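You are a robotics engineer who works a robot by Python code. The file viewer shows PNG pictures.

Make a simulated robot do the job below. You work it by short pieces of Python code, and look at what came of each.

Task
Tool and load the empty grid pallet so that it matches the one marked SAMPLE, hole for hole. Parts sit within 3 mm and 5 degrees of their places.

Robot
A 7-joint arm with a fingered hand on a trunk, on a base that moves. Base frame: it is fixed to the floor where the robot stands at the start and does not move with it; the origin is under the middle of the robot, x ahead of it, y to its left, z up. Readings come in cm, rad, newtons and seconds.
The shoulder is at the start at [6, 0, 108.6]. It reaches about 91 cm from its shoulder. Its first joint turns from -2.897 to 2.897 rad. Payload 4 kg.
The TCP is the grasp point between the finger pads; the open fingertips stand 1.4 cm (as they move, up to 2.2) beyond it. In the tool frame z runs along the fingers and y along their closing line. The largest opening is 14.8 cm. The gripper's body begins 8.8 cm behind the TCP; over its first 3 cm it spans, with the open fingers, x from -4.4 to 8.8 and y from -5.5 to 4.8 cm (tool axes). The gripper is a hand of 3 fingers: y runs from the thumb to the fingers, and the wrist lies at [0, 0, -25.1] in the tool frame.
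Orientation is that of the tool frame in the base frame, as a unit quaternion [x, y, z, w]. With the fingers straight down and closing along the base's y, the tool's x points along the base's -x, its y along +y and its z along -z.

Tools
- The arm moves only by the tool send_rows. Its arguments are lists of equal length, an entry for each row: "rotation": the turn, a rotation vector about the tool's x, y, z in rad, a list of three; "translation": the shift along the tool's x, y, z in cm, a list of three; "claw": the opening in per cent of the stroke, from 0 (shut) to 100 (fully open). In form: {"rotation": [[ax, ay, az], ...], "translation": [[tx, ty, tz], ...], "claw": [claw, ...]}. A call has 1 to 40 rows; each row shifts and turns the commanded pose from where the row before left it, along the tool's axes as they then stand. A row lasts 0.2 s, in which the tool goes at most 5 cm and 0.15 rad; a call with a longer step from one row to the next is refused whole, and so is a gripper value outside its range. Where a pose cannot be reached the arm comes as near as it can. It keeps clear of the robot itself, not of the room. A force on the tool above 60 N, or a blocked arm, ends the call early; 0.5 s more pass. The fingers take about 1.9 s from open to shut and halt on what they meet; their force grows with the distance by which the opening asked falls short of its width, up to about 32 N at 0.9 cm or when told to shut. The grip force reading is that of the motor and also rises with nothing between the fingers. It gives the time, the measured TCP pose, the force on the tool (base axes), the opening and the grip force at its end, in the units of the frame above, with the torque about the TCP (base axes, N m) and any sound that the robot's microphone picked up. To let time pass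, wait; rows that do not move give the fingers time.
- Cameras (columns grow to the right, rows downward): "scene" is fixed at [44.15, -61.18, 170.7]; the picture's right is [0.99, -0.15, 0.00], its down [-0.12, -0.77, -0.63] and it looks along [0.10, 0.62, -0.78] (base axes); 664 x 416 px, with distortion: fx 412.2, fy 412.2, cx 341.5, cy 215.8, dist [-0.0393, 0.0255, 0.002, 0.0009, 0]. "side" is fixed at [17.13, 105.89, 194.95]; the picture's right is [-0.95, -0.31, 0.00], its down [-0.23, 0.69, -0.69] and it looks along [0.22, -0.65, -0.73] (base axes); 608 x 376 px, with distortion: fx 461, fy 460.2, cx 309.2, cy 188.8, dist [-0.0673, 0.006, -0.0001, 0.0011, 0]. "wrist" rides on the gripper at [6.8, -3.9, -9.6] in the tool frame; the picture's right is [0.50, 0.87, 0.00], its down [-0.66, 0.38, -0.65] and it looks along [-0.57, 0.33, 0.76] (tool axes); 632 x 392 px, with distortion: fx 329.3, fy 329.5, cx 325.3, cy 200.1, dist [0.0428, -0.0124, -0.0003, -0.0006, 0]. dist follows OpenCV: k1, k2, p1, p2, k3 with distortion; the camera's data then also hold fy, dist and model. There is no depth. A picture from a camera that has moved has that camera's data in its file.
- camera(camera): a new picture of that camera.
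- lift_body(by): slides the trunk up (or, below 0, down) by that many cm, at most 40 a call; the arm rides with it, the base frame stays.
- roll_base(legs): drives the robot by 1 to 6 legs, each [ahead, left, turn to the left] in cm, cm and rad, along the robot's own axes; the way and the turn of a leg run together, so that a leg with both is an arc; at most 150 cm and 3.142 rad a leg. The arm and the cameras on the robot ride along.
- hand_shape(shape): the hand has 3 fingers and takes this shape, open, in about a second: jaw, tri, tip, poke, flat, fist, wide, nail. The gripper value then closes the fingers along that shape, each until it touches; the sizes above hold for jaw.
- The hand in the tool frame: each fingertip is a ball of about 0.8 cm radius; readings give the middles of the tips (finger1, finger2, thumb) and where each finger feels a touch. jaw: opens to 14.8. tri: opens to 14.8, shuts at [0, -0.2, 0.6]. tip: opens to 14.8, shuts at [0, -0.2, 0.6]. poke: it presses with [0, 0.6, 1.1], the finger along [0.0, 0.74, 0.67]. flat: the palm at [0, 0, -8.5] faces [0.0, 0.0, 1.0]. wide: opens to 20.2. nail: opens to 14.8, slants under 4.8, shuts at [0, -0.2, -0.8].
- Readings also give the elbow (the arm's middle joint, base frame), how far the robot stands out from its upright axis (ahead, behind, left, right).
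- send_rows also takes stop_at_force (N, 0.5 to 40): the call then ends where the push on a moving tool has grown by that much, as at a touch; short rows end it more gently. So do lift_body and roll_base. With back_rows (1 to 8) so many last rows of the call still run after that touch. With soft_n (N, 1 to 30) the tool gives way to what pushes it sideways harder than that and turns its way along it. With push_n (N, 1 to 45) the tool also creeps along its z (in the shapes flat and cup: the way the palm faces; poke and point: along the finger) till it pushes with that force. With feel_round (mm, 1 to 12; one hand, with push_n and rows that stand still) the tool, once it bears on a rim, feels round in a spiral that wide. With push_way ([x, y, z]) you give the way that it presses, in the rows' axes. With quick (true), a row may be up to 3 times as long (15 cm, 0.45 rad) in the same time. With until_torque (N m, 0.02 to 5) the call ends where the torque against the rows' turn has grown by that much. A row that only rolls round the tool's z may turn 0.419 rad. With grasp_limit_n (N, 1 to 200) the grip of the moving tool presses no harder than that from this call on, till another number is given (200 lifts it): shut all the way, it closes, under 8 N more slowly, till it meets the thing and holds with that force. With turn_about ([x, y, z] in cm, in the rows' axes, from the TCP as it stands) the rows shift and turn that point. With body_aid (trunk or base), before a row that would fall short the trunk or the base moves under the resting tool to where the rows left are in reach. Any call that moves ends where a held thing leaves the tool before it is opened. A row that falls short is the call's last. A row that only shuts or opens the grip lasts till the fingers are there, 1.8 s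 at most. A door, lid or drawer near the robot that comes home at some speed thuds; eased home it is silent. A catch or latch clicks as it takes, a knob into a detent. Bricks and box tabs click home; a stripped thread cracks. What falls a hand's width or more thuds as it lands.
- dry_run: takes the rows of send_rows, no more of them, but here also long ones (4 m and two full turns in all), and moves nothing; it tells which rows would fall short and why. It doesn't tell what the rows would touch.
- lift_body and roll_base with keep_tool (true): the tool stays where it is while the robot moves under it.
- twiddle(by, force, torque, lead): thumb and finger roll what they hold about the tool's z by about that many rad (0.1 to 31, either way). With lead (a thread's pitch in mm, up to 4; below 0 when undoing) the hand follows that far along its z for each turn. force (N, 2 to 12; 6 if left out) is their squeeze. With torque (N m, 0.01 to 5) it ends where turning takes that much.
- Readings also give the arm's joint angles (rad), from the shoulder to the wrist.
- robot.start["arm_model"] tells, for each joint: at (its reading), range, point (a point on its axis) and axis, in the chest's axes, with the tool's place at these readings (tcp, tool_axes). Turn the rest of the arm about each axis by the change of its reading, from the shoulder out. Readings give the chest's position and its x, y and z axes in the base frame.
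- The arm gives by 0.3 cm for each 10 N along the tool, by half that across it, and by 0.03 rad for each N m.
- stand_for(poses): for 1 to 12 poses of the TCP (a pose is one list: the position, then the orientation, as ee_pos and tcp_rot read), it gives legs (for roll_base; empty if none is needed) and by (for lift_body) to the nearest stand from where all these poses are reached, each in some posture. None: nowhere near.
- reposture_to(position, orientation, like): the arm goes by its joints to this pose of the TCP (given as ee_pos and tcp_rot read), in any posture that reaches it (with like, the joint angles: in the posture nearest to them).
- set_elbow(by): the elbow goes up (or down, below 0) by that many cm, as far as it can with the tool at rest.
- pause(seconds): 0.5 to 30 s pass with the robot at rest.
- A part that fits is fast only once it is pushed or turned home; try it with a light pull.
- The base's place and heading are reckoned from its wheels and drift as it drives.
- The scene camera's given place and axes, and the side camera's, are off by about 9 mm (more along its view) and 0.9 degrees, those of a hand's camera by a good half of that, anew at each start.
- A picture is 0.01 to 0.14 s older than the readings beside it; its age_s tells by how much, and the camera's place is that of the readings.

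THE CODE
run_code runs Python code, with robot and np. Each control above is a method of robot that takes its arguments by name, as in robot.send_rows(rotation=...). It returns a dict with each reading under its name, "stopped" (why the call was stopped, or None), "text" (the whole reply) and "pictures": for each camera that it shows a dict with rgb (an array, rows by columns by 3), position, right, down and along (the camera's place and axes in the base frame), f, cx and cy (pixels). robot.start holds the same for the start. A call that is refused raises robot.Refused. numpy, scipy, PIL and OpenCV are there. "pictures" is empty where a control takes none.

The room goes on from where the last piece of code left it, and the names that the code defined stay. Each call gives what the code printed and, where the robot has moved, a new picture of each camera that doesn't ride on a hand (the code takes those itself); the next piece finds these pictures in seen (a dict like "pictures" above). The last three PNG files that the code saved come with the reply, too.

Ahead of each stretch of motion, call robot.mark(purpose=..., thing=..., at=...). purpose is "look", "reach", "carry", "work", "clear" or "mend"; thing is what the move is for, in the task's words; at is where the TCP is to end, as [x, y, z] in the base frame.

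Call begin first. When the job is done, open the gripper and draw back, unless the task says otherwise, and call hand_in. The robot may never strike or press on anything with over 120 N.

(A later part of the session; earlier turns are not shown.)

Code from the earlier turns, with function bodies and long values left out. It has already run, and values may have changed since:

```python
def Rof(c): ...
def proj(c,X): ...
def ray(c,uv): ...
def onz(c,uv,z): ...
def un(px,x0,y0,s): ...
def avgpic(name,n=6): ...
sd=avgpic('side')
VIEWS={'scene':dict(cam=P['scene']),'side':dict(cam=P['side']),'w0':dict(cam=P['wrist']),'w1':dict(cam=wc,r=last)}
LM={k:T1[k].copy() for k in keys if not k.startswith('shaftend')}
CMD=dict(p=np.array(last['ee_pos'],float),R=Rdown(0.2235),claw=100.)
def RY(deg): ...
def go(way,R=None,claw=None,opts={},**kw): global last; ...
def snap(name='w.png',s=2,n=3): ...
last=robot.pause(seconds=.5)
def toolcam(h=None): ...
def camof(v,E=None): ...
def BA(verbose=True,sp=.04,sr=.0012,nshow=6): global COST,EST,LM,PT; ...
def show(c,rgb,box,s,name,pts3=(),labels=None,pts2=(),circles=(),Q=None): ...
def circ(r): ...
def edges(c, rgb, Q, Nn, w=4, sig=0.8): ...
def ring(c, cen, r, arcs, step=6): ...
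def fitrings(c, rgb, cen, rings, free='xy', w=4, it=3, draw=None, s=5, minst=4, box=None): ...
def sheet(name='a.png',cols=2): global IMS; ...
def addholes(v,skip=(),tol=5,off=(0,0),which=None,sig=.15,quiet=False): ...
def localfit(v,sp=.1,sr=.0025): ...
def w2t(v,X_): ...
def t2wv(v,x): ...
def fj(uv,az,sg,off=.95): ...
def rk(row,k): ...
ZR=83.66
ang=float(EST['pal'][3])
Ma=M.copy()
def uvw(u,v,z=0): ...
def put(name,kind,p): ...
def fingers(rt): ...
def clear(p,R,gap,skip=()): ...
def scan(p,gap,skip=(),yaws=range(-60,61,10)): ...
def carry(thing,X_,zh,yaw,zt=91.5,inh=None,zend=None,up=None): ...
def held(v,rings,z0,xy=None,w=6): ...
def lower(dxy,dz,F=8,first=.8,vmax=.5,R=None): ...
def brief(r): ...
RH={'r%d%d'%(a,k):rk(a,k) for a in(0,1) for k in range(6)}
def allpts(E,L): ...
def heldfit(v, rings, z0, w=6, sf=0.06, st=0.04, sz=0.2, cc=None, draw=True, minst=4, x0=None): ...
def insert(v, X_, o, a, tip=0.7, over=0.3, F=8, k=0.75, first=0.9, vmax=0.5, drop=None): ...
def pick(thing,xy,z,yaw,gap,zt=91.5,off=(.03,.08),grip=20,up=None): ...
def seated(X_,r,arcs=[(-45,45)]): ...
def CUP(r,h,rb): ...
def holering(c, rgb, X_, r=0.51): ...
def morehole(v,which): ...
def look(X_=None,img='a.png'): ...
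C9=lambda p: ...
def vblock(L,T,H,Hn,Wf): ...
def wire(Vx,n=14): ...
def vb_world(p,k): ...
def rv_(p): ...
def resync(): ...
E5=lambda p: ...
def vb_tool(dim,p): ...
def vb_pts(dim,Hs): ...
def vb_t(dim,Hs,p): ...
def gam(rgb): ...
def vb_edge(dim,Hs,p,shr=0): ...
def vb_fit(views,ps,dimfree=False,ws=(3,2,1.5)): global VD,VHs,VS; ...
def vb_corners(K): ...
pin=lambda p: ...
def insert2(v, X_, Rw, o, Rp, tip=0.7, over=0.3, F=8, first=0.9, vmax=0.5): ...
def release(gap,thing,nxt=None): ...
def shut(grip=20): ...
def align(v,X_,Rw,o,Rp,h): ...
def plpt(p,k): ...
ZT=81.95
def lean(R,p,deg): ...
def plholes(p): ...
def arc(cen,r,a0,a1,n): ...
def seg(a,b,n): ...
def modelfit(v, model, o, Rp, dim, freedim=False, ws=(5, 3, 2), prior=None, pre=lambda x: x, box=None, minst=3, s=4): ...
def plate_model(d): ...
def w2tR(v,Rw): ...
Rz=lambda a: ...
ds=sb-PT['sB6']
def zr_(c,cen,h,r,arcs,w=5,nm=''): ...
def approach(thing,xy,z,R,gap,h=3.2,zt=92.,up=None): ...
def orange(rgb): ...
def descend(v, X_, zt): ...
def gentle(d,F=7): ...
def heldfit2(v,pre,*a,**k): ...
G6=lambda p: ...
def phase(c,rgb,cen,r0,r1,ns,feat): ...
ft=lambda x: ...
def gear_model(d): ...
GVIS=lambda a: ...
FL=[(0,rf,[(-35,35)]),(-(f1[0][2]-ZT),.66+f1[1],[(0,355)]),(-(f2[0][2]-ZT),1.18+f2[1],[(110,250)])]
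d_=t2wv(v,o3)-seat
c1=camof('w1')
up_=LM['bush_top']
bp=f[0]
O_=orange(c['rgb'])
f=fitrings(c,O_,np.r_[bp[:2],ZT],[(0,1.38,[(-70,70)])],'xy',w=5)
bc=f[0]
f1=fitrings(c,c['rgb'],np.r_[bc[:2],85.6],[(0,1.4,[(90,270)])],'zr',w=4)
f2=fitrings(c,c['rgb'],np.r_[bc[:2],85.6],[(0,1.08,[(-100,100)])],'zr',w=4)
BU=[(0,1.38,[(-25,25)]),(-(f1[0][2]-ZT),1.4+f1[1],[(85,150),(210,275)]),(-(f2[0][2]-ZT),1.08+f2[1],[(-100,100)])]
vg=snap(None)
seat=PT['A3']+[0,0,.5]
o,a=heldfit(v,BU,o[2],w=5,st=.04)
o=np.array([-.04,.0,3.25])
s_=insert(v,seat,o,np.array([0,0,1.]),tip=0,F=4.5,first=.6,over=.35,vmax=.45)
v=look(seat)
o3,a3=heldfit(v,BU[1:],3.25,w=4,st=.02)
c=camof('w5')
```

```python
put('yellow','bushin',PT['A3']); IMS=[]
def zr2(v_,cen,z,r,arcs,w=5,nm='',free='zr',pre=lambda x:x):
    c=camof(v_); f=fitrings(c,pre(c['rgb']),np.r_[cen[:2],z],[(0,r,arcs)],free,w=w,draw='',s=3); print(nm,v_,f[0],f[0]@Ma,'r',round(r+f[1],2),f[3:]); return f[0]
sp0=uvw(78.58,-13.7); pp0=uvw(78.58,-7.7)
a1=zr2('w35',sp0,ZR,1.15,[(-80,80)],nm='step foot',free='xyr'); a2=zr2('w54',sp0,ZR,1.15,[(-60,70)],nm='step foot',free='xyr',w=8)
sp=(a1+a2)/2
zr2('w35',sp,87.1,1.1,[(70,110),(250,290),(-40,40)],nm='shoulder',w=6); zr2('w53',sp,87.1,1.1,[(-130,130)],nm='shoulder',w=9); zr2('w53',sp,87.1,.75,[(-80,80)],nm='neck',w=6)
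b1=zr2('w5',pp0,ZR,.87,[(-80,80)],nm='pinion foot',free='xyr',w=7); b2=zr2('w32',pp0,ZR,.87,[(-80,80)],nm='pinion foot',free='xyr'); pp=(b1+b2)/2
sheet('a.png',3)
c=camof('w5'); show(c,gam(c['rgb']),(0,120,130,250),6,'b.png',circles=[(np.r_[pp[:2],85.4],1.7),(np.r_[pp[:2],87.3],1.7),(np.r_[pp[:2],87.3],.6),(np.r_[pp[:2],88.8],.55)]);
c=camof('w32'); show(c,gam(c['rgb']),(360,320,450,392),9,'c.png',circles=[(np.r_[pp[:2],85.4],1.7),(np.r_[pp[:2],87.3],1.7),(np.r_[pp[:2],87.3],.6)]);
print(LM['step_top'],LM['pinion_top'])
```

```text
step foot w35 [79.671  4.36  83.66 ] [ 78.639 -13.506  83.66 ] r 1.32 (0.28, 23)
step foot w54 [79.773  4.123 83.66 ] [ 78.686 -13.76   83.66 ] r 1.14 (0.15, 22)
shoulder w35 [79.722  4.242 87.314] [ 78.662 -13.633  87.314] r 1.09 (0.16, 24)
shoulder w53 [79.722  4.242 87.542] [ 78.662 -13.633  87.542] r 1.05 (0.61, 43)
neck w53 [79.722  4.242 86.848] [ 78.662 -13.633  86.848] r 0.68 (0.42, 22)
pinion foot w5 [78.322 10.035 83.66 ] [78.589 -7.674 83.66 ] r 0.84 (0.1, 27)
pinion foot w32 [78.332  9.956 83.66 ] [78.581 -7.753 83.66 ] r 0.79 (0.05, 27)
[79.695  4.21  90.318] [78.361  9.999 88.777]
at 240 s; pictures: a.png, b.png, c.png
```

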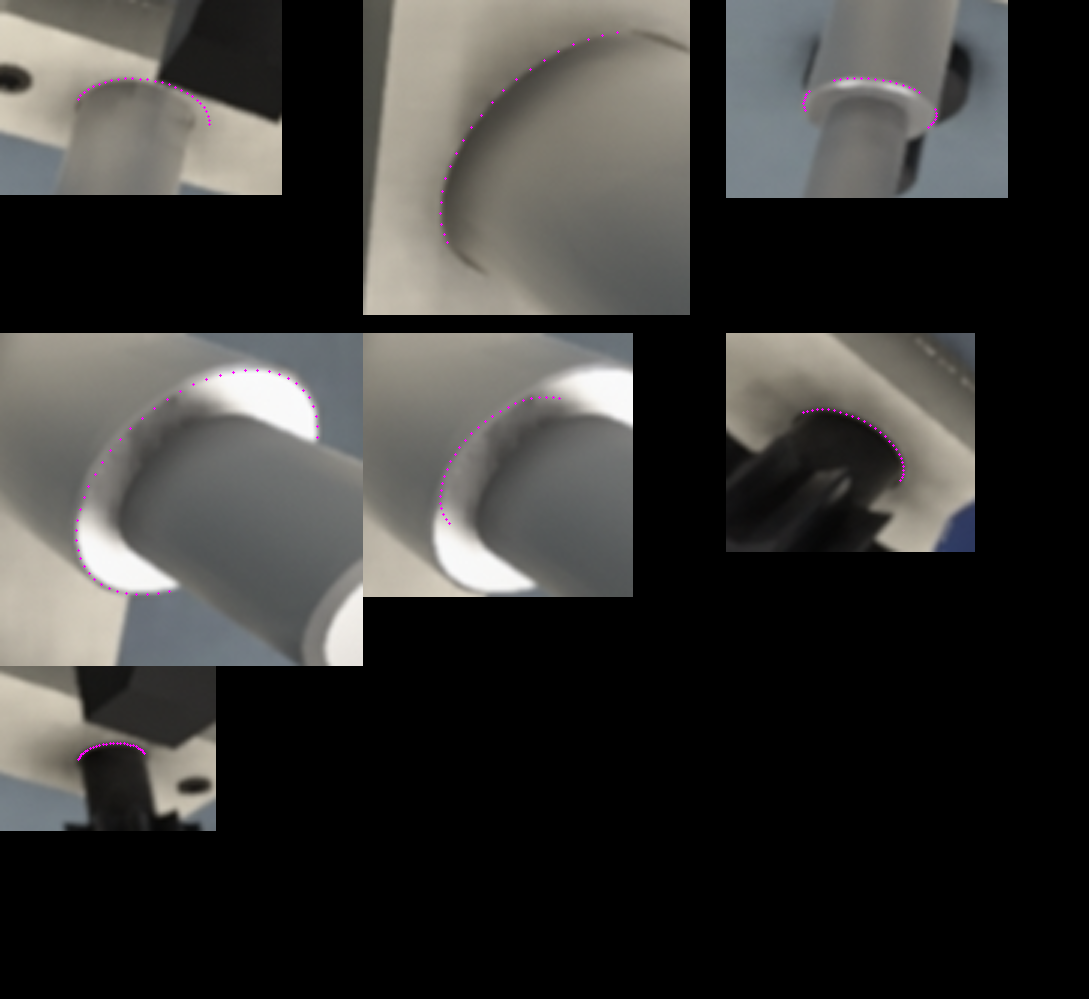

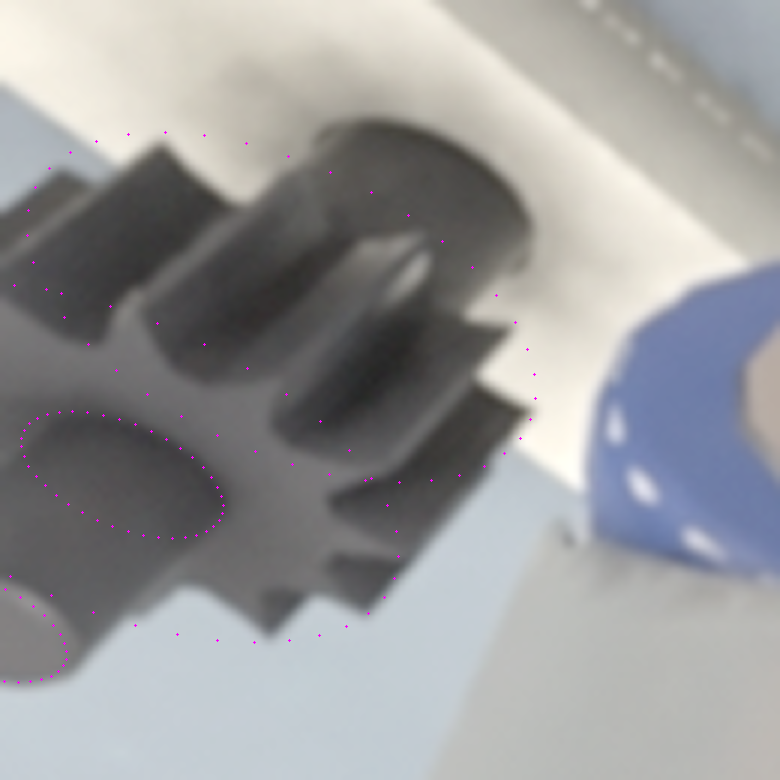

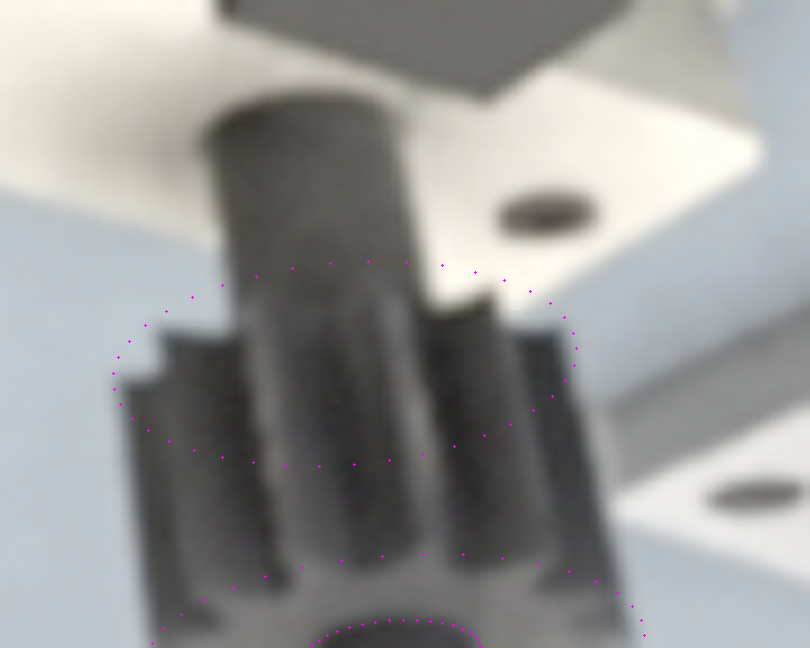

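```python
cd=camof('side'); cs_=camof('scene')
def ontop(c,uv,xy):
    d=ray(c,uv)[0]; t=((np.array(xy)-c['position'][:2])@d[:2])/(d[:2]@d[:2]); x=c['position']+t*d; return x[2],np.linalg.norm(x[:2]-xy)
sA1=PT['sA1']+ds*.5; sA5=PT['sA5']+ds*.5; sA3=PT['sA3']+ds*.5
print('pinion top',ontop(cd,un((764,902),190,245,9),sA1[:2]),ontop(cs_,un((185,172),255,60,10),sA1[:2]))
print('step top',ontop(cd,un((853,218),190,245,9),sA5[:2]))
print('sleeve top',ontop(cd,un((813,588),190,245,9),sA3[:2]),ontop(cs_,un((273,393),255,60,10),sA3[:2]))
c=camof('w59'); f=fitrings(c,c['rgb'],np.r_[sA5[:2],90.4],[(0,1.1,[(-60,60)])],'z',w=7); print('sample shoulder',f)
c=camof('w23'); print(ontop(c,un((1135-696,568),185,215,4),(sA5+1.05*(c['position']-sA5)/np.linalg.norm((c['position']-sA5)[:2]))[:2]))
IMS=[]
for z in (89.6,90.,90.4): phase(cd,sd['rgb'],np.r_[sA1[:2],z],1.35,1.65,[10,11,12],lambda x:-x.mean(2))
c=camof('w5'); tp=[(272,637),(370,613),(405,555),(378,470),(283,387),(138,300)]
Q=onz(c,un(tp,0,120,6),87.3)[:,:2]-pp[:2]; an=np.degrees(np.arctan2(Q[:,1],Q[:,0])-ang); print(an,np.linalg.norm(Q,axis=1),an%(360/11))
show(cd,sd['rgb'],(262,332,290,362),26,'b.png',circles=[(np.r_[sA1[:2],90.3],1.65)]);
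```

```text
pinion top (np.float64(90.0003876766895), np.float64(0.015476544127103475)) (np.float64(91.70139162681728), np.float64(0.06917175498497229))
step top (np.float64(93.36118176965866), np.float64(0.03770399701224694))
sleeve top (np.float64(89.24323848266391), np.float64(0.035180738434424375)) (np.float64(89.1475282245417), np.float64(0.10626368100151344))
sample shoulder (array([42.729, 45.795, 90.456]), np.float64(0.0), array([0., 0.]), 0.14, 18)
(np.float64(90.23326232364717), np.float64(0.20030652242196315))
10 3.5 33.6 | 11 5.4 6.8 | 12 3.6 0.1 | 
10 1.8 14.5 | 11 8.1 7.1 | 12 2.0 29.3 | 
10 5.7 15.2 | 11 5.1 7.0 | 12 1.3 18.0 | 
[  64.702   95.5    123.073  151.502 -182.301 -153.034] [1.65  1.712 1.744 1.787 1.738 1.848] [31.975 30.046 24.892 20.593 14.062 10.602]
at 240 s; pictures: b.png
```

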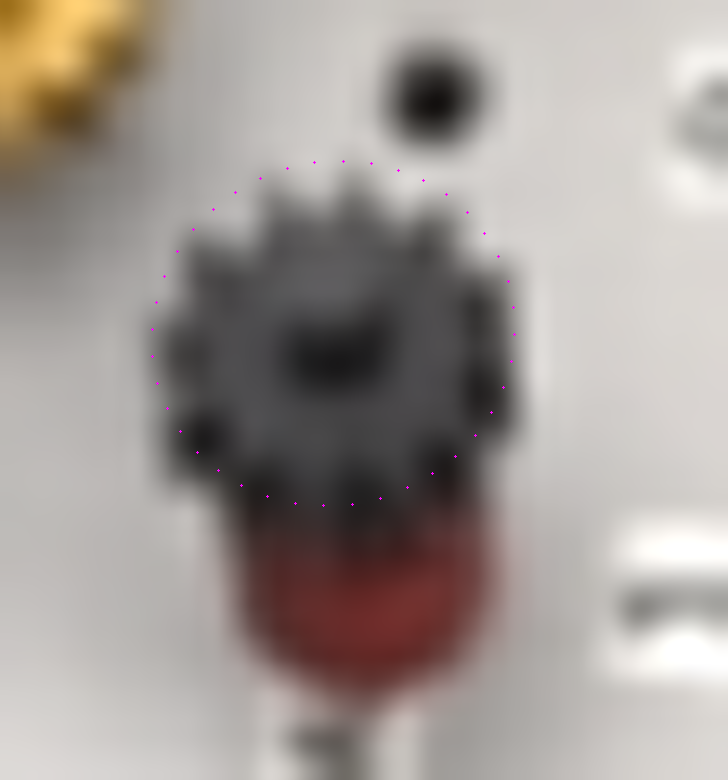

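```python
for nm,fn in (('scene','a.png'),('side','b.png')):
    c_=avgpic(nm,4); show(c_,c_['rgb'],(0,0,700,420),2,fn)
print(pp,sp)
```

```text
[78.327  9.995 83.66 ] [79.722  4.242 83.66 ]
at 240 s; pictures: a.png, b.png
```

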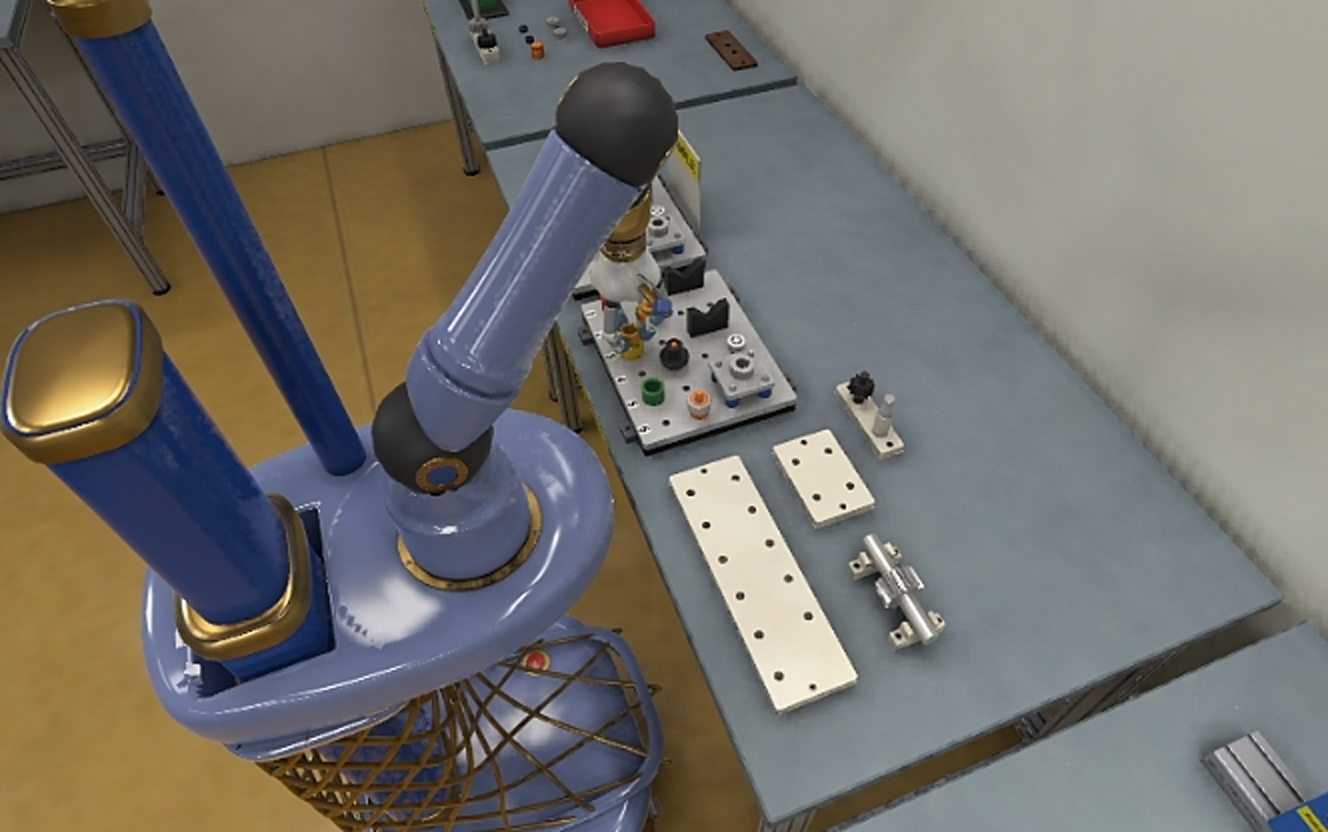

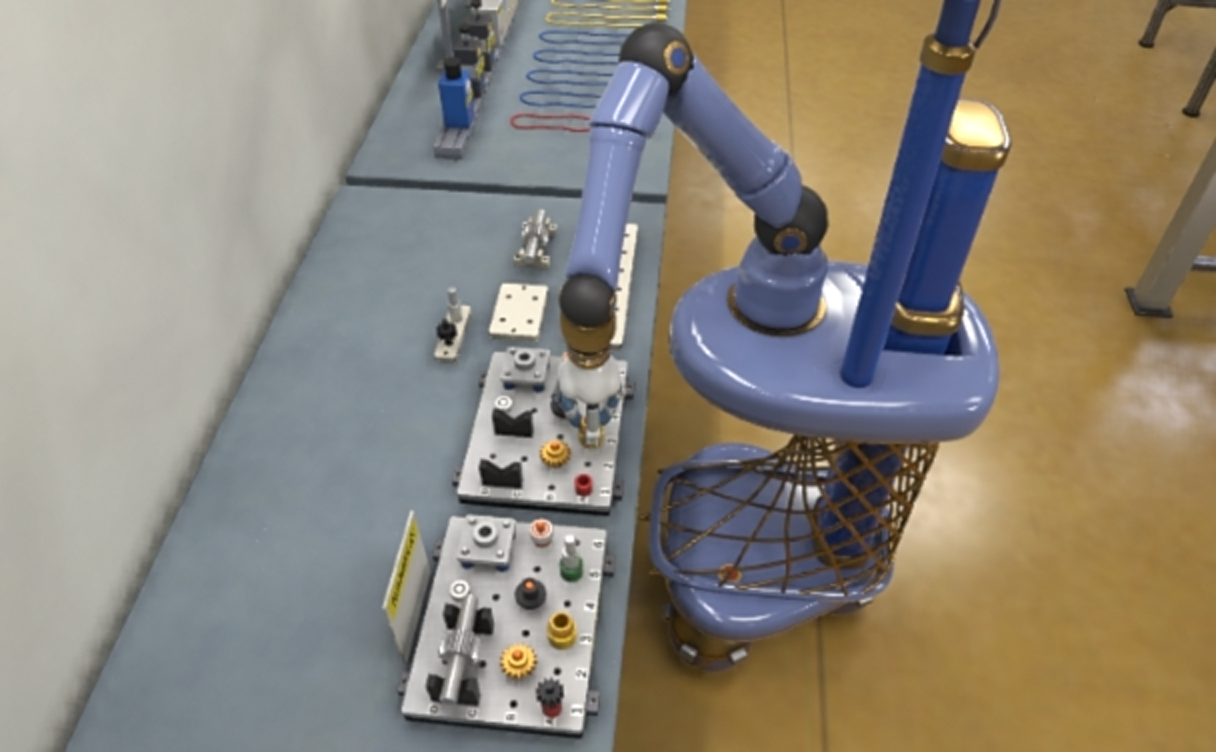

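```python
print(clear(CMD['p'],CMD['R'],4.2,skip=('yellow',)))
scan([pp[0],pp[1],86.95],4.8,skip=('pinion',),yaws=range(20,131,10))
scan([PT['A1'][0],PT['A1'][1],89.9],4.8,skip=('red',),yaws=range(20,131,10))
print(PT['A1'],PT['A5'],ang,np.degrees(ang))
```

```text
(1.76, 'or2')
20:-0.2step  30:0.7step  40:1.6  50:2.4  60:3.1  70:2.5  80:1.7  90:0.8step  100:-0.1step  110:-1.1step  120:-1.1step  130:-1.1step
20:2.0  30:1.8  40:1.7  50:1.7  60:1.8  70:2.0  80:2.3  90:2.7  100:3.1  110:3.1  120:2.7  130:2.3
[45.834 32.336 84.801] [50.133 13.623 84.801] 0.22577308391480977 12.935844835971574
at 240 s; pictures: none, as the robot has not moved
```

```python
release(4.2,'brass sleeve at A3')
v=approach('pinion shaft',pp,86.95,RY(60),4.8,h=3.8,zt=92.8)
c=camof(v); show(c,c['rgb'],(0,0,632,392),2,'c.png',circles=[([pp[0],pp[1],87.3],1.7),([pp[0],pp[1],88.8],.6),([sp[0],sp[1],90.35],.75),([sp[0],sp[1],87.4],1.1)])
print(v)
```

```text
t 241.9  ee [48.03 22.96 88.63] err [-0.01 -0.04  0.04] [ 0.  0. -1.] F [0.0, 0.1, -0.5] gap 4.11 grip 0.0
t 245.1  ee [78.37  9.9  90.76] err [ 0.01 -0.09  0.01] [-3.  0. -2.] F [-0.5, 0.1, -0.3] gap 4.66 grip 0.2
w61
at 245 s; pictures: scene, side, c.png
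```

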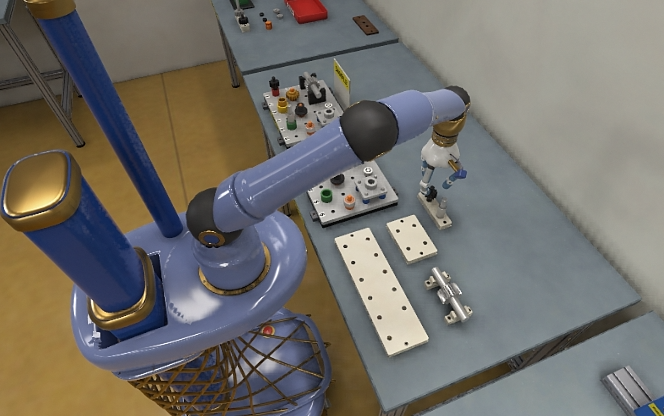

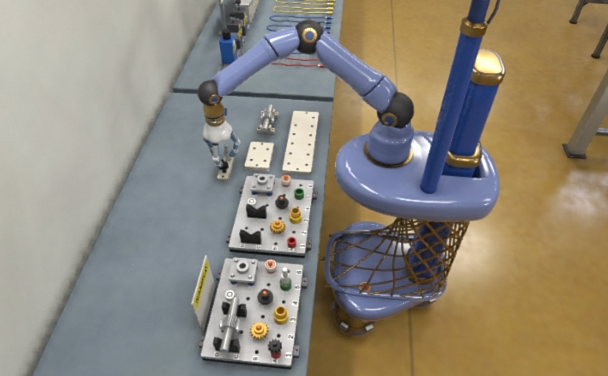

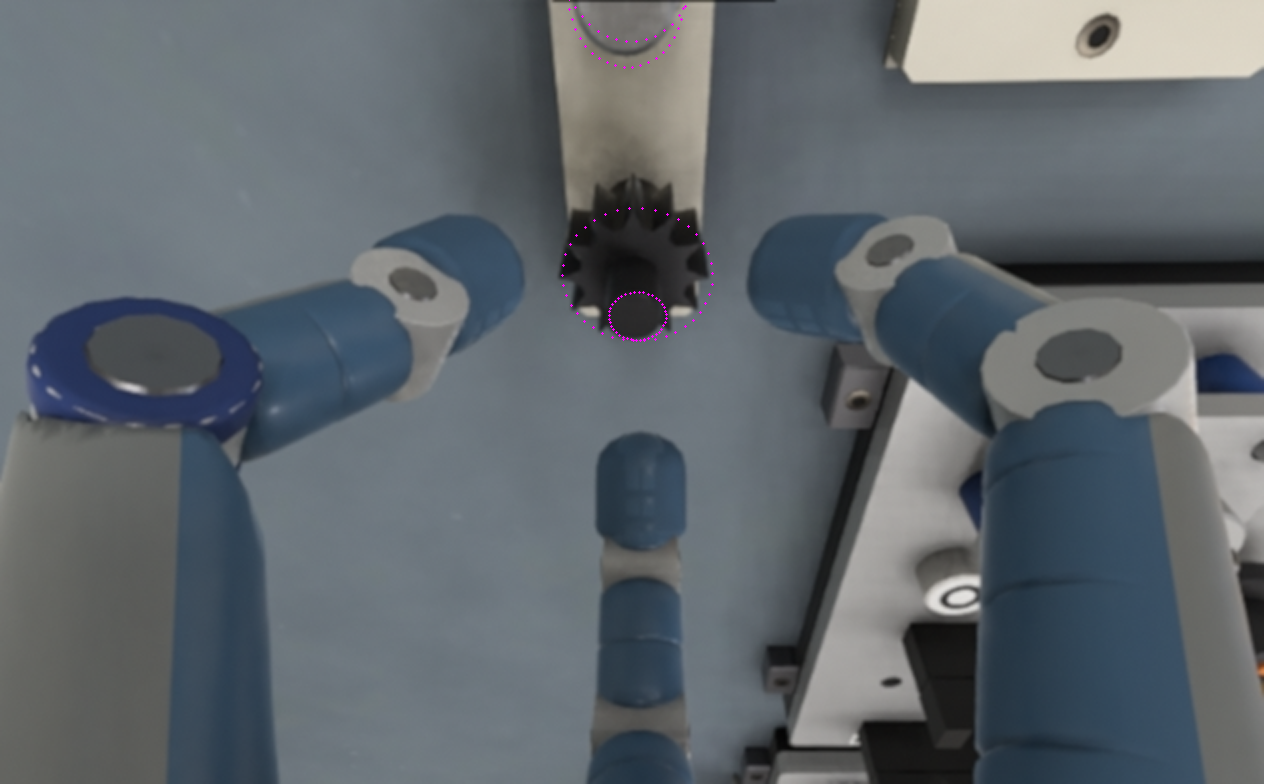

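```python
c=camof('w61'); G=gam(c['rgb']); IMS=[]
IMS.append(show(c,G,(265,70,370,185),7,None))
r_=fitrings(c,G,[pp[0],pp[1],88.8],[(0,.6,[(0,360)])],free='xy',w=3,draw='',s=7,minst=2,box=(265,70,370,185)); print(r_)
sheet('a.png',2)
```

```text
(array([78.428,  9.984, 88.8  ]), np.float64(0.0), array([0., 0.]), 0.15, 46)
at 245 s; pictures: a.png
```

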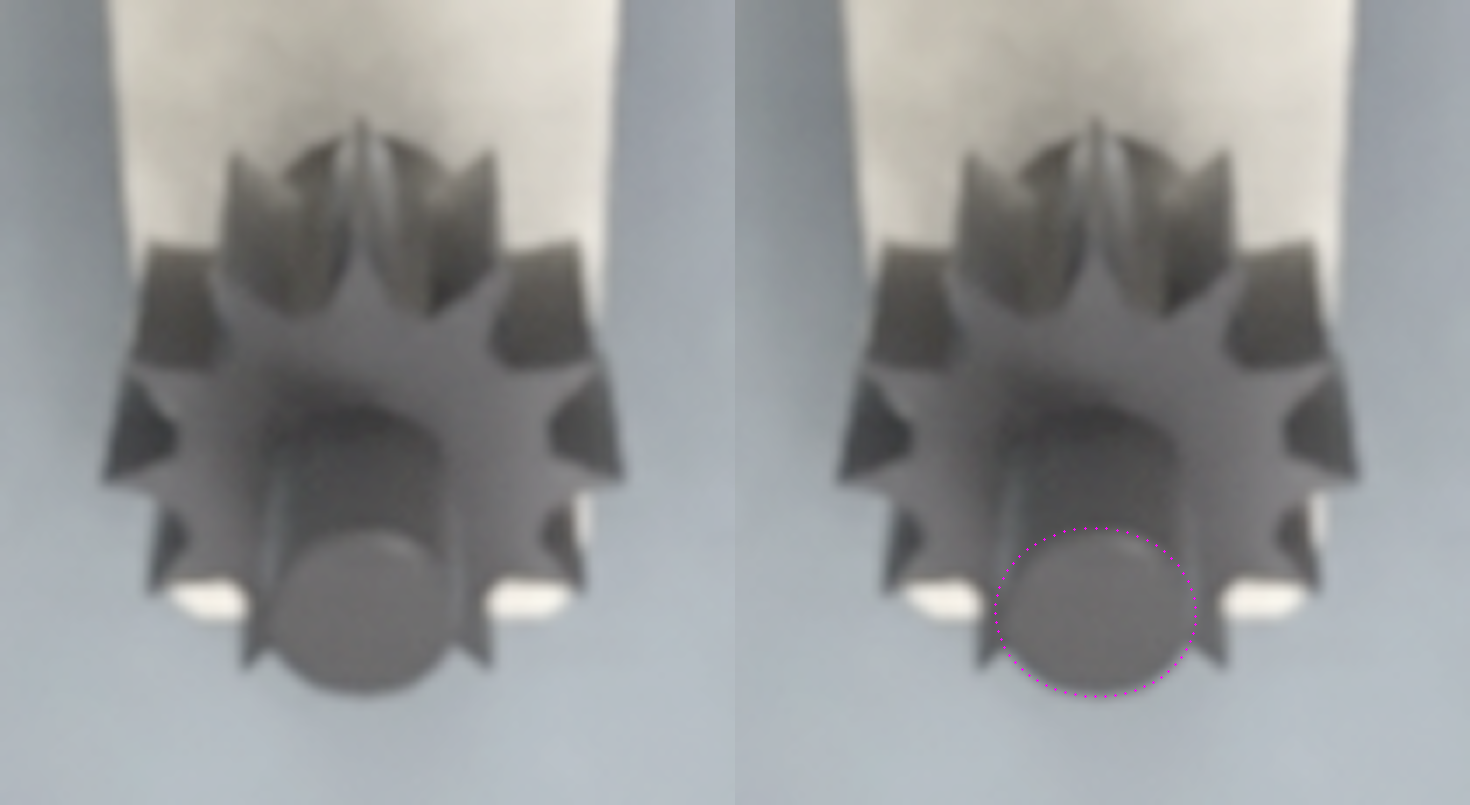

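```python
pin=r_[0].copy()
sdn=avgpic('side',24); cs_=camof('side'); IMS=[]
print(ds, PT['sA1'])
X=PT['sA1']+ds*.5
uv=proj(cs_,np.r_[X[:2],90.3])[0]; box=(uv[0]-14,uv[1]-14,uv[0]+14,uv[1]+18)
def tips(cen,ph,r=1.7,n=12):
    t=ang+np.radians(ph)+np.arange(n)*2*np.pi/n; return np.array(cen)+r*np.c_[np.cos(t),np.sin(t),0*t]
IMS.append(show(cs_,gam(sdn['rgb']),box,20,None))
IMS.append(show(cs_,gam(sdn['rgb']),box,20,None,pts3=tips(np.r_[X[:2],90.3],0)))
sheet('a.png',2)
# which wrist views show the sample pinion
for v_ in VIEWS:
    if v_[0]!='w': continue
    c_=camof(v_); Y=(np.r_[X[:2],90.3]-c_['position'])@Rof(c_).T
    if Y[2]>1:
        q=proj(c_,np.r_[X[:2],90.3])[0]
        if 0<q[0]<632 and 0<q[1]<392 and np.hypot(Y[0],Y[1])/Y[2]<1.2: print(v_,q.round(),round(np.linalg.norm(Y)))
```

```text
[0.035 0.083 0.   ] [38.453 64.475 84.801]
at 245 s; pictures: a.png
```

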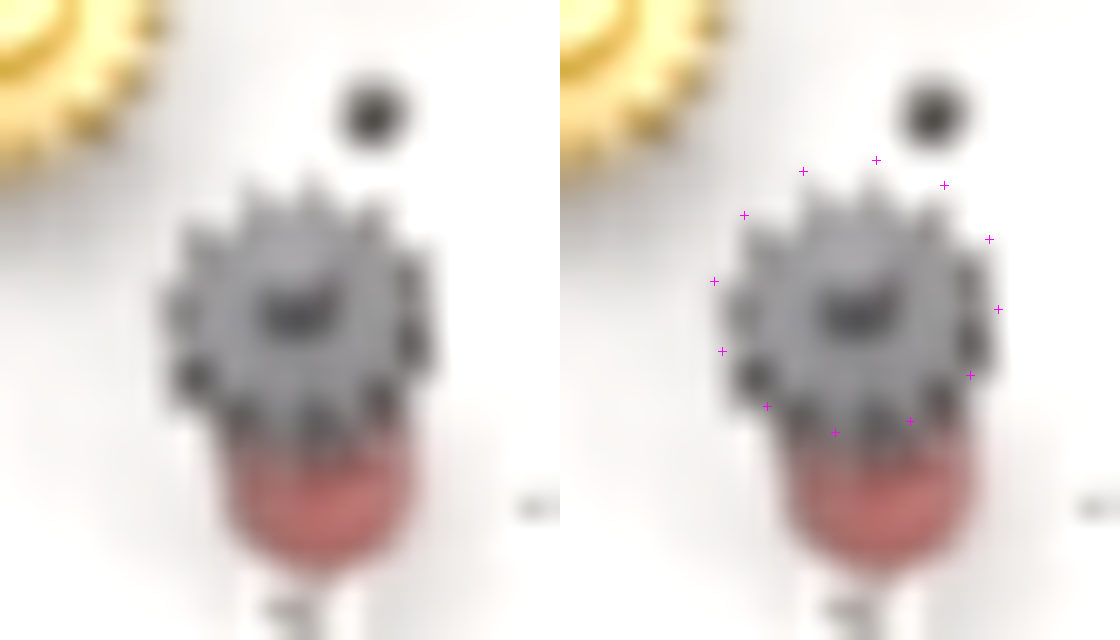

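```python
d=w2t('w61',np.r_[pin[:2],86.4])-[0,.03,.55]; dw=CMD['R']@d; print(dw)
go([CMD['p']+[dw[0],dw[1],dw[2]*.4],CMD['p']+dw],RY(75),acc=.5,vmax=1.,rad=1.,rot=(0,.7))
assert np.linalg.norm(last['ft_force'])<5
gentle(3.2)
v=snap('c.png'); print(v,last['text'])
```

```text
[ 0.114  0.132 -3.845]
t 246.7  ee [78.48 10.23 86.93] err [0.01 0.11 0.02] [ 1.  1. -1.] F [0.4, 0.3, 0.0] gap 4.66 grip 0.1
t 248.1  ee [78.49 10.25 86.9 ] err [ 0.02  0.13 -0.01] [-1.  1. -1.] F [-1.1, 0.6, 0.5] gap 2.97 grip 4.4
t 248.4  ee [78.49 10.24 86.91] err [0.02 0.12 0.  ] [ 1.  1. -1.] F [0.3, -0.4, 0.1] gap 2.85 grip 5.6
in hand [0.087 0.116 0.54 ] r 1.36 [[1.57, 0.86, 0.6], [-1.49, 0.69, 0.52], [-0.26, -1.61, 0.65]]
w62 time: 248.4
ee_pos: [78.49, 10.24, 86.91]
tcp_rot: [-0.694, 0.72, 0.001, 0.0]
ft_force: [0.3, -0.4, 0.1]
mean force: [-0.29, -0.38, 0.18]
torque: [0.01, -0.03, 0.01]
finger_gap: 2.85
finger_force: 5.6
shape: jaw
fingertips: [[2.01, 1.1, 0.49], [-1.86, 1.05, 0.51], [-0.03, -2.04, 0.62]]
touch: [[1.57, 0.86, 0.6], [-1.49, 0.69, 0.52], [-0.26, -1.61, 0.65]]
joint angles: [0.38, 1.011, 0.857, 1.408, -0.805, 1.091, -2.262]
elbow: [56.47, -10.36, 124.71]
joints allow a turn about the tool's z of: [6.283, -0.873]
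trunk travel left (down, up): [-52.3, 6.7]
robot x, y, heading: [20.89, -9.83, 0.223]
stands out: [67.0, 31.7, 32.8, 32.3]
chest position: [20.82, -9.82, 108.87]
chest axes: [[0.9751, 0.2218, -0.0002], [-0.2218, 0.9751, 0.0], [0.0002, 0.0001, 1.0]]
at 248 s; pictures: scene, side, c.png
```

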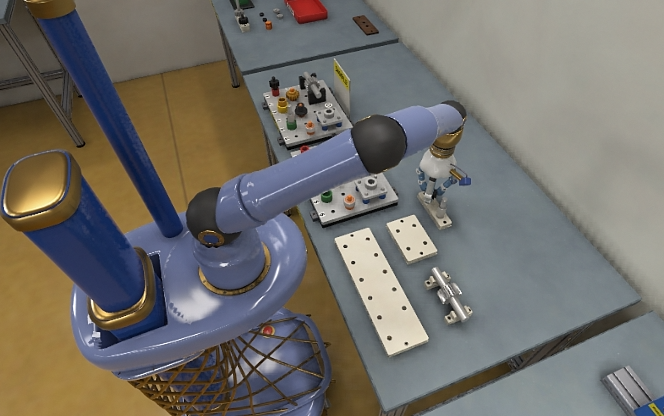

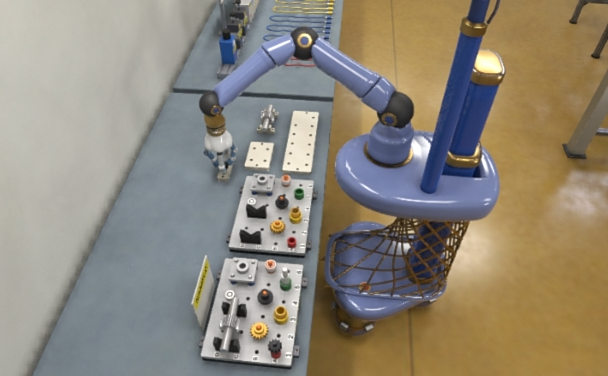

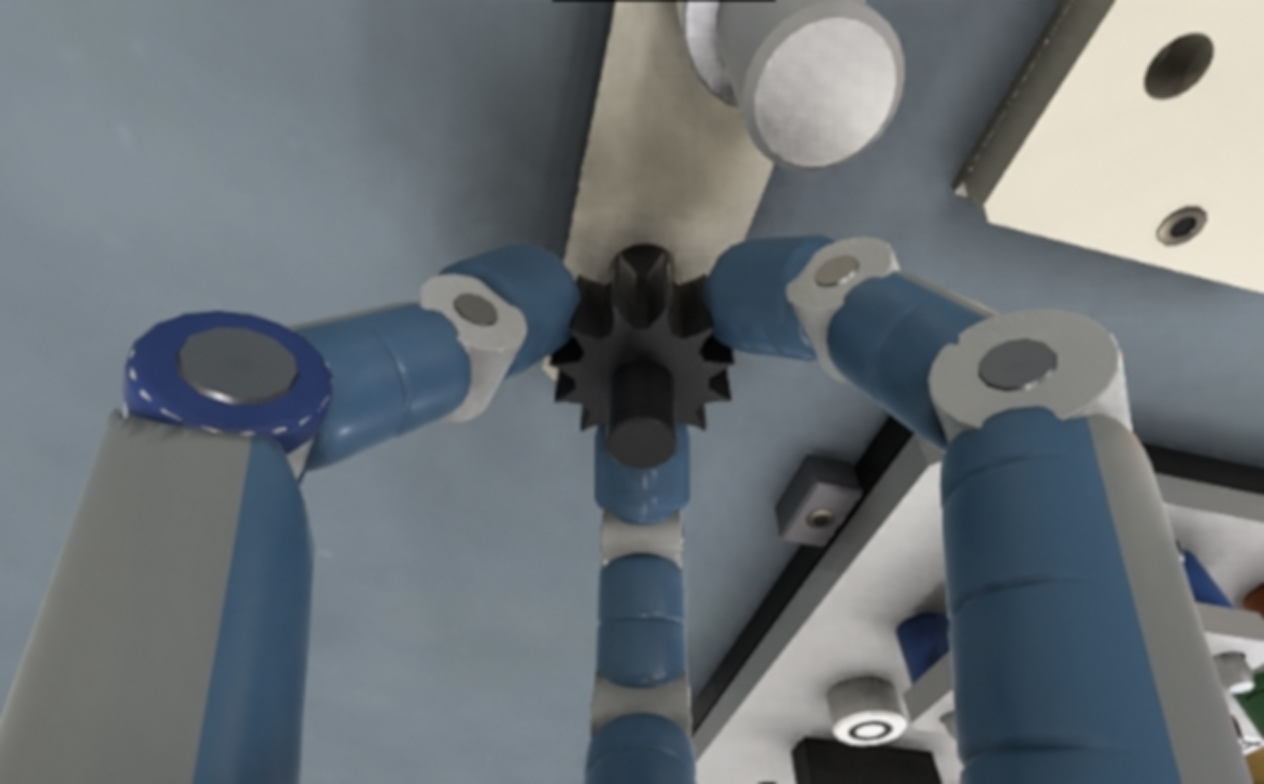

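```python
XA1=PT['A1']+[0,0,2.35]
v=carry('pinion shaft to the red cup at A1',XA1,93.0,75,zt=96.,zend=89.95)
print(last['text'])
```

```text
t 252.3  ee [45.97 32.49 93.03] err [0.02 0.07 0.03] [-1.  1. -1.] F [-0.5, -0.2, -1.2] gap 2.75 grip 7.5
local w63 1 [-0.09 -0.07 -0.03 -0.89  0.97  0.37] max px 0.01
local w63 1 [-0.09 -0.07 -0.03 -0.89  0.97  0.37] max px 0.01
w63 target in tool [0.012 0.083 5.841]
time: 252.3
ee_pos: [45.97, 32.49, 93.03]
tcp_rot: [-0.694, 0.72, 0.0, -0.001]
ft_force: [-0.5, -0.2, -1.2]
torque: [0.0, 0.0, -0.03]
finger_gap: 2.75
finger_force: 7.5
shape: jaw
fingertips: [[1.88, 1.14, 0.54], [-1.84, 1.03, 0.63], [-0.03, -2.04, 0.62]]
touch: [[1.37, 0.81, 0.52], [-1.46, 0.78, 0.63], [-0.11, -1.79, 0.64]]
joint angles: [-0.199, 0.689, 0.962, 1.827, -0.67, 0.99, -1.436]
elbow: [46.5, 3.93, 133.41]
joints allow a turn about the tool's z of: [5.76, -1.92]
trunk travel left (down, up): [-52.3, 6.7]
robot x, y, heading: [20.89, -9.83, 0.223]
stands out: [40.2, 31.7, 41.9, 32.3]
chest position: [20.86, -9.81, 108.83]
chest axes: [[0.9751, 0.2218, -0.0001], [-0.2218, 0.9751, -0.0002], [0.0, 0.0002, 1.0]]
at 252 s; pictures: scene, side, a.png
```

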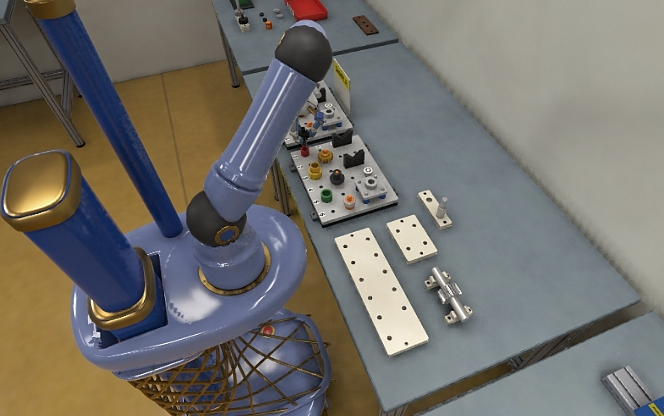

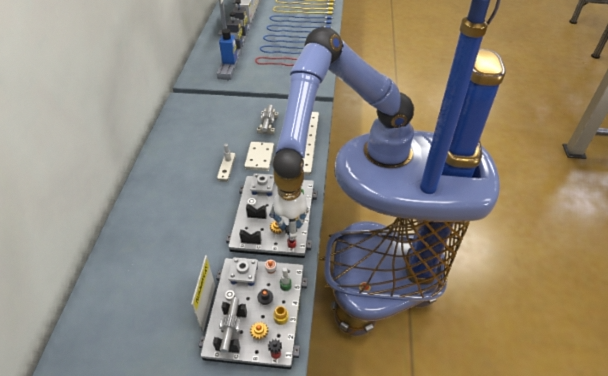

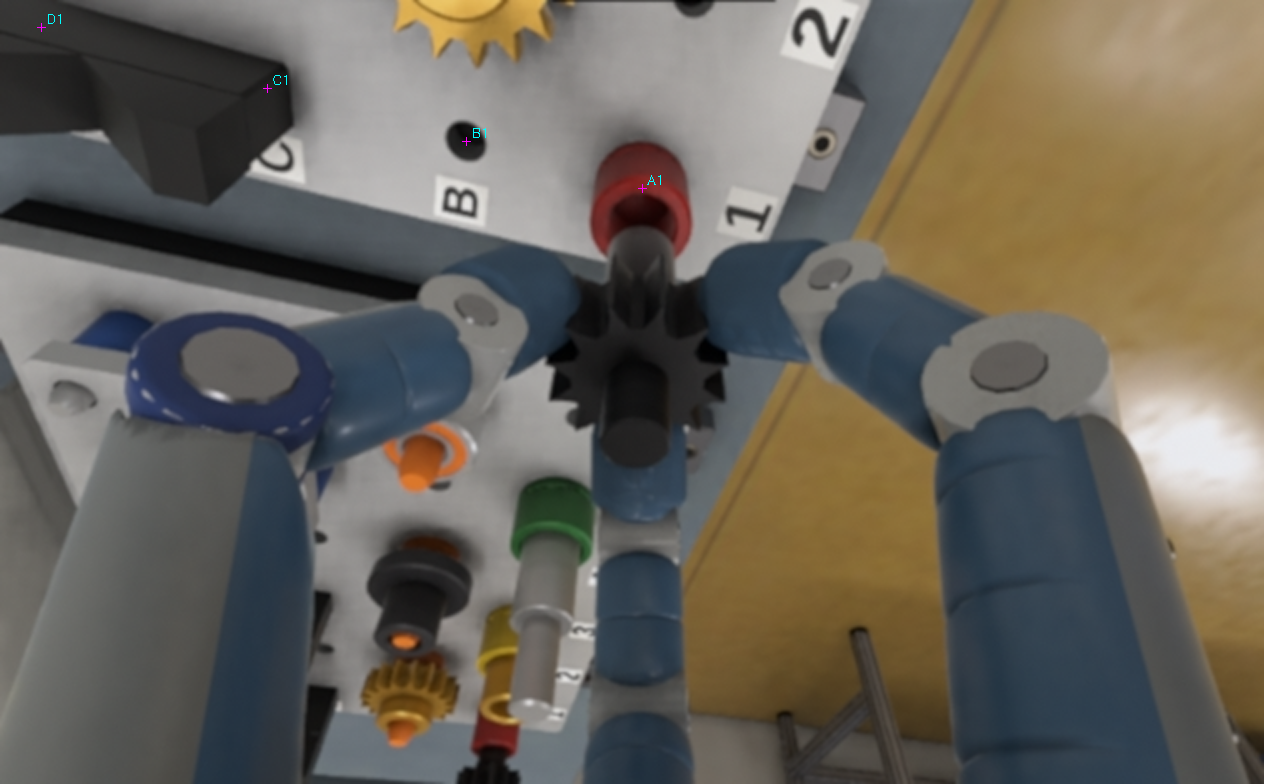

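```python
v='w63'; c=camof(v); G=gam(c['rgb']); IMS=[]; ct=toolcam()
box=(262,60,376,245)
IMS.append(show(c,G,box,6,None))
rr=fitrings(c,c['rgb'],XA1,[(0,.97,[(-110,110)]),(0,1.32,[(70,125),(-125,-70)]),(-2.35,1.32,[(-70,70)])],free='xy',w=3,draw='',s=6,minst=2,box=box); print(rr, rr[0]-XA1)
o,a=heldfit2(v,gam,[(-6.55,.6,[(0,359)]),(0,.8,[(-75,75)])],4.7,w=4,minst=2)
IMS[-1]=show(ct,G,box,6,None,Q=np.vstack([arc(o,.8,0,360,40)[0],arc(o-a*6.55,.6,0,360,40)[0]]))
sheet('a.png',3)
print(w2t(v,rr[0]))
```

```text
(array([45.839, 32.43 , 87.151]), np.float64(0.0), array([0., 0.]), 0.4, 63) [0.004 0.094 0.   ]
part [0.11  0.14  4.696] tilt deg [1.5 1. ] med px 0.26 73 / 103 fingers [0.05  0.076 0.597]
[-0.082  0.082  5.841]
at 252 s; pictures: none, as the robot has not moved
```

```python
IMS=[]
box=(270,60,370,240)
IMS.append(show(c,G,box,4,None))
cup=rr[0]
IMS.append(show(c,c['rgb'],box,4,None,Q=np.vstack([arc(cup,.97,0,360,40)[0],arc(cup,1.32,0,360,40)[0],arc(cup-[0,0,2.35],1.32,0,360,40)[0]])))
IMS.append(show(ct,G,box,4,None,Q=np.vstack([arc(o,.8,0,360,40)[0],arc(o-a*6.55,.6,0,360,40)[0]])))
sheet('a.png',3)
show(c,c['rgb'],(290,62,352,140),10,'b.png',Q=np.vstack([arc(cup,.97,0,360,40)[0],arc(cup,1.32,0,360,40)[0],arc(cup-[0,0,2.35],1.32,0,360,40)[0]]))
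```

```text
at 252 s; pictures: a.png, b.png
```

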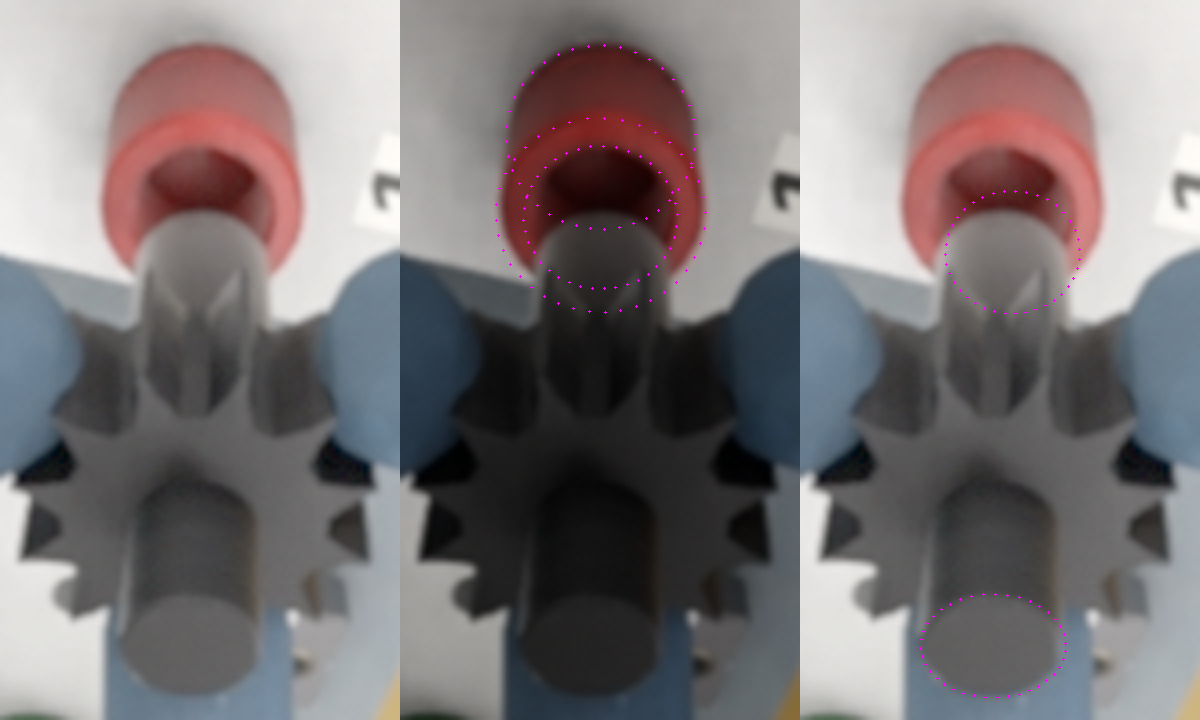

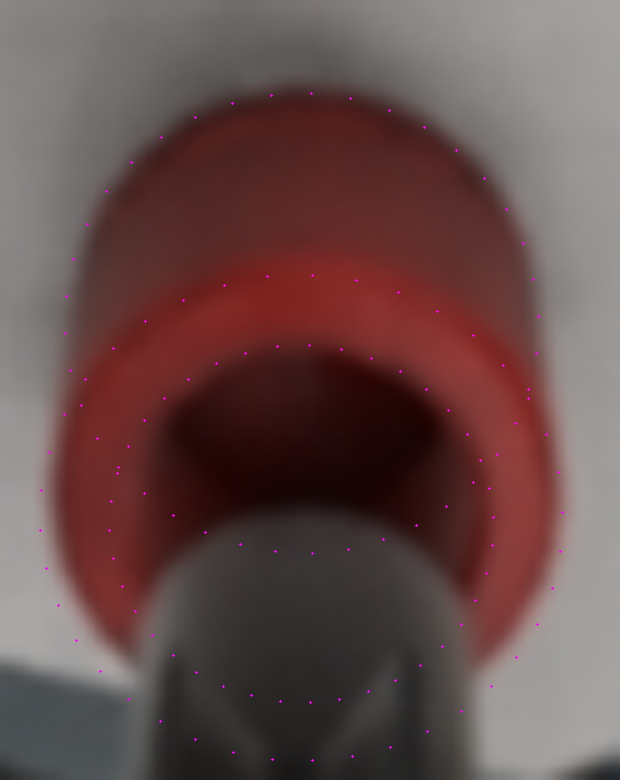

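```python
IMS=[]
rr=fitrings(c,c['rgb'],XA1,[(0,.87,[(-110,110)]),(0,1.27,[(70,125),(-125,-70)]),(-2.35,1.27,[(-70,70)])],free='xy',w=3,minst=2); print(rr, rr[0]-XA1)
cup=rr[0]; print(w2t(v,cup))
box=(268,105,372,240)
for v_ in ('w62','w63'):
    IMS.append(show(ct,gam(VIEWS[v_]['cam']['rgb']),box,6,None))
sheet('a.png',2)
print(w2t('w62',np.r_[pin[:2],88.8]),w2t('w62',np.r_[pin[:2],87.3]),w2t('w62',np.r_[pin[:2],83.66]))
```

```text
(array([45.855, 32.335, 87.151]), np.float64(0.0), array([0., 0.]), 0.2, 77) [ 0.021 -0.     0.   ]
[0.012 0.062 5.841]
[ 0.195  0.129 -1.878] [ 0.195  0.127 -0.378] [0.196 0.123 3.262]
at 252 s; pictures: a.png
```

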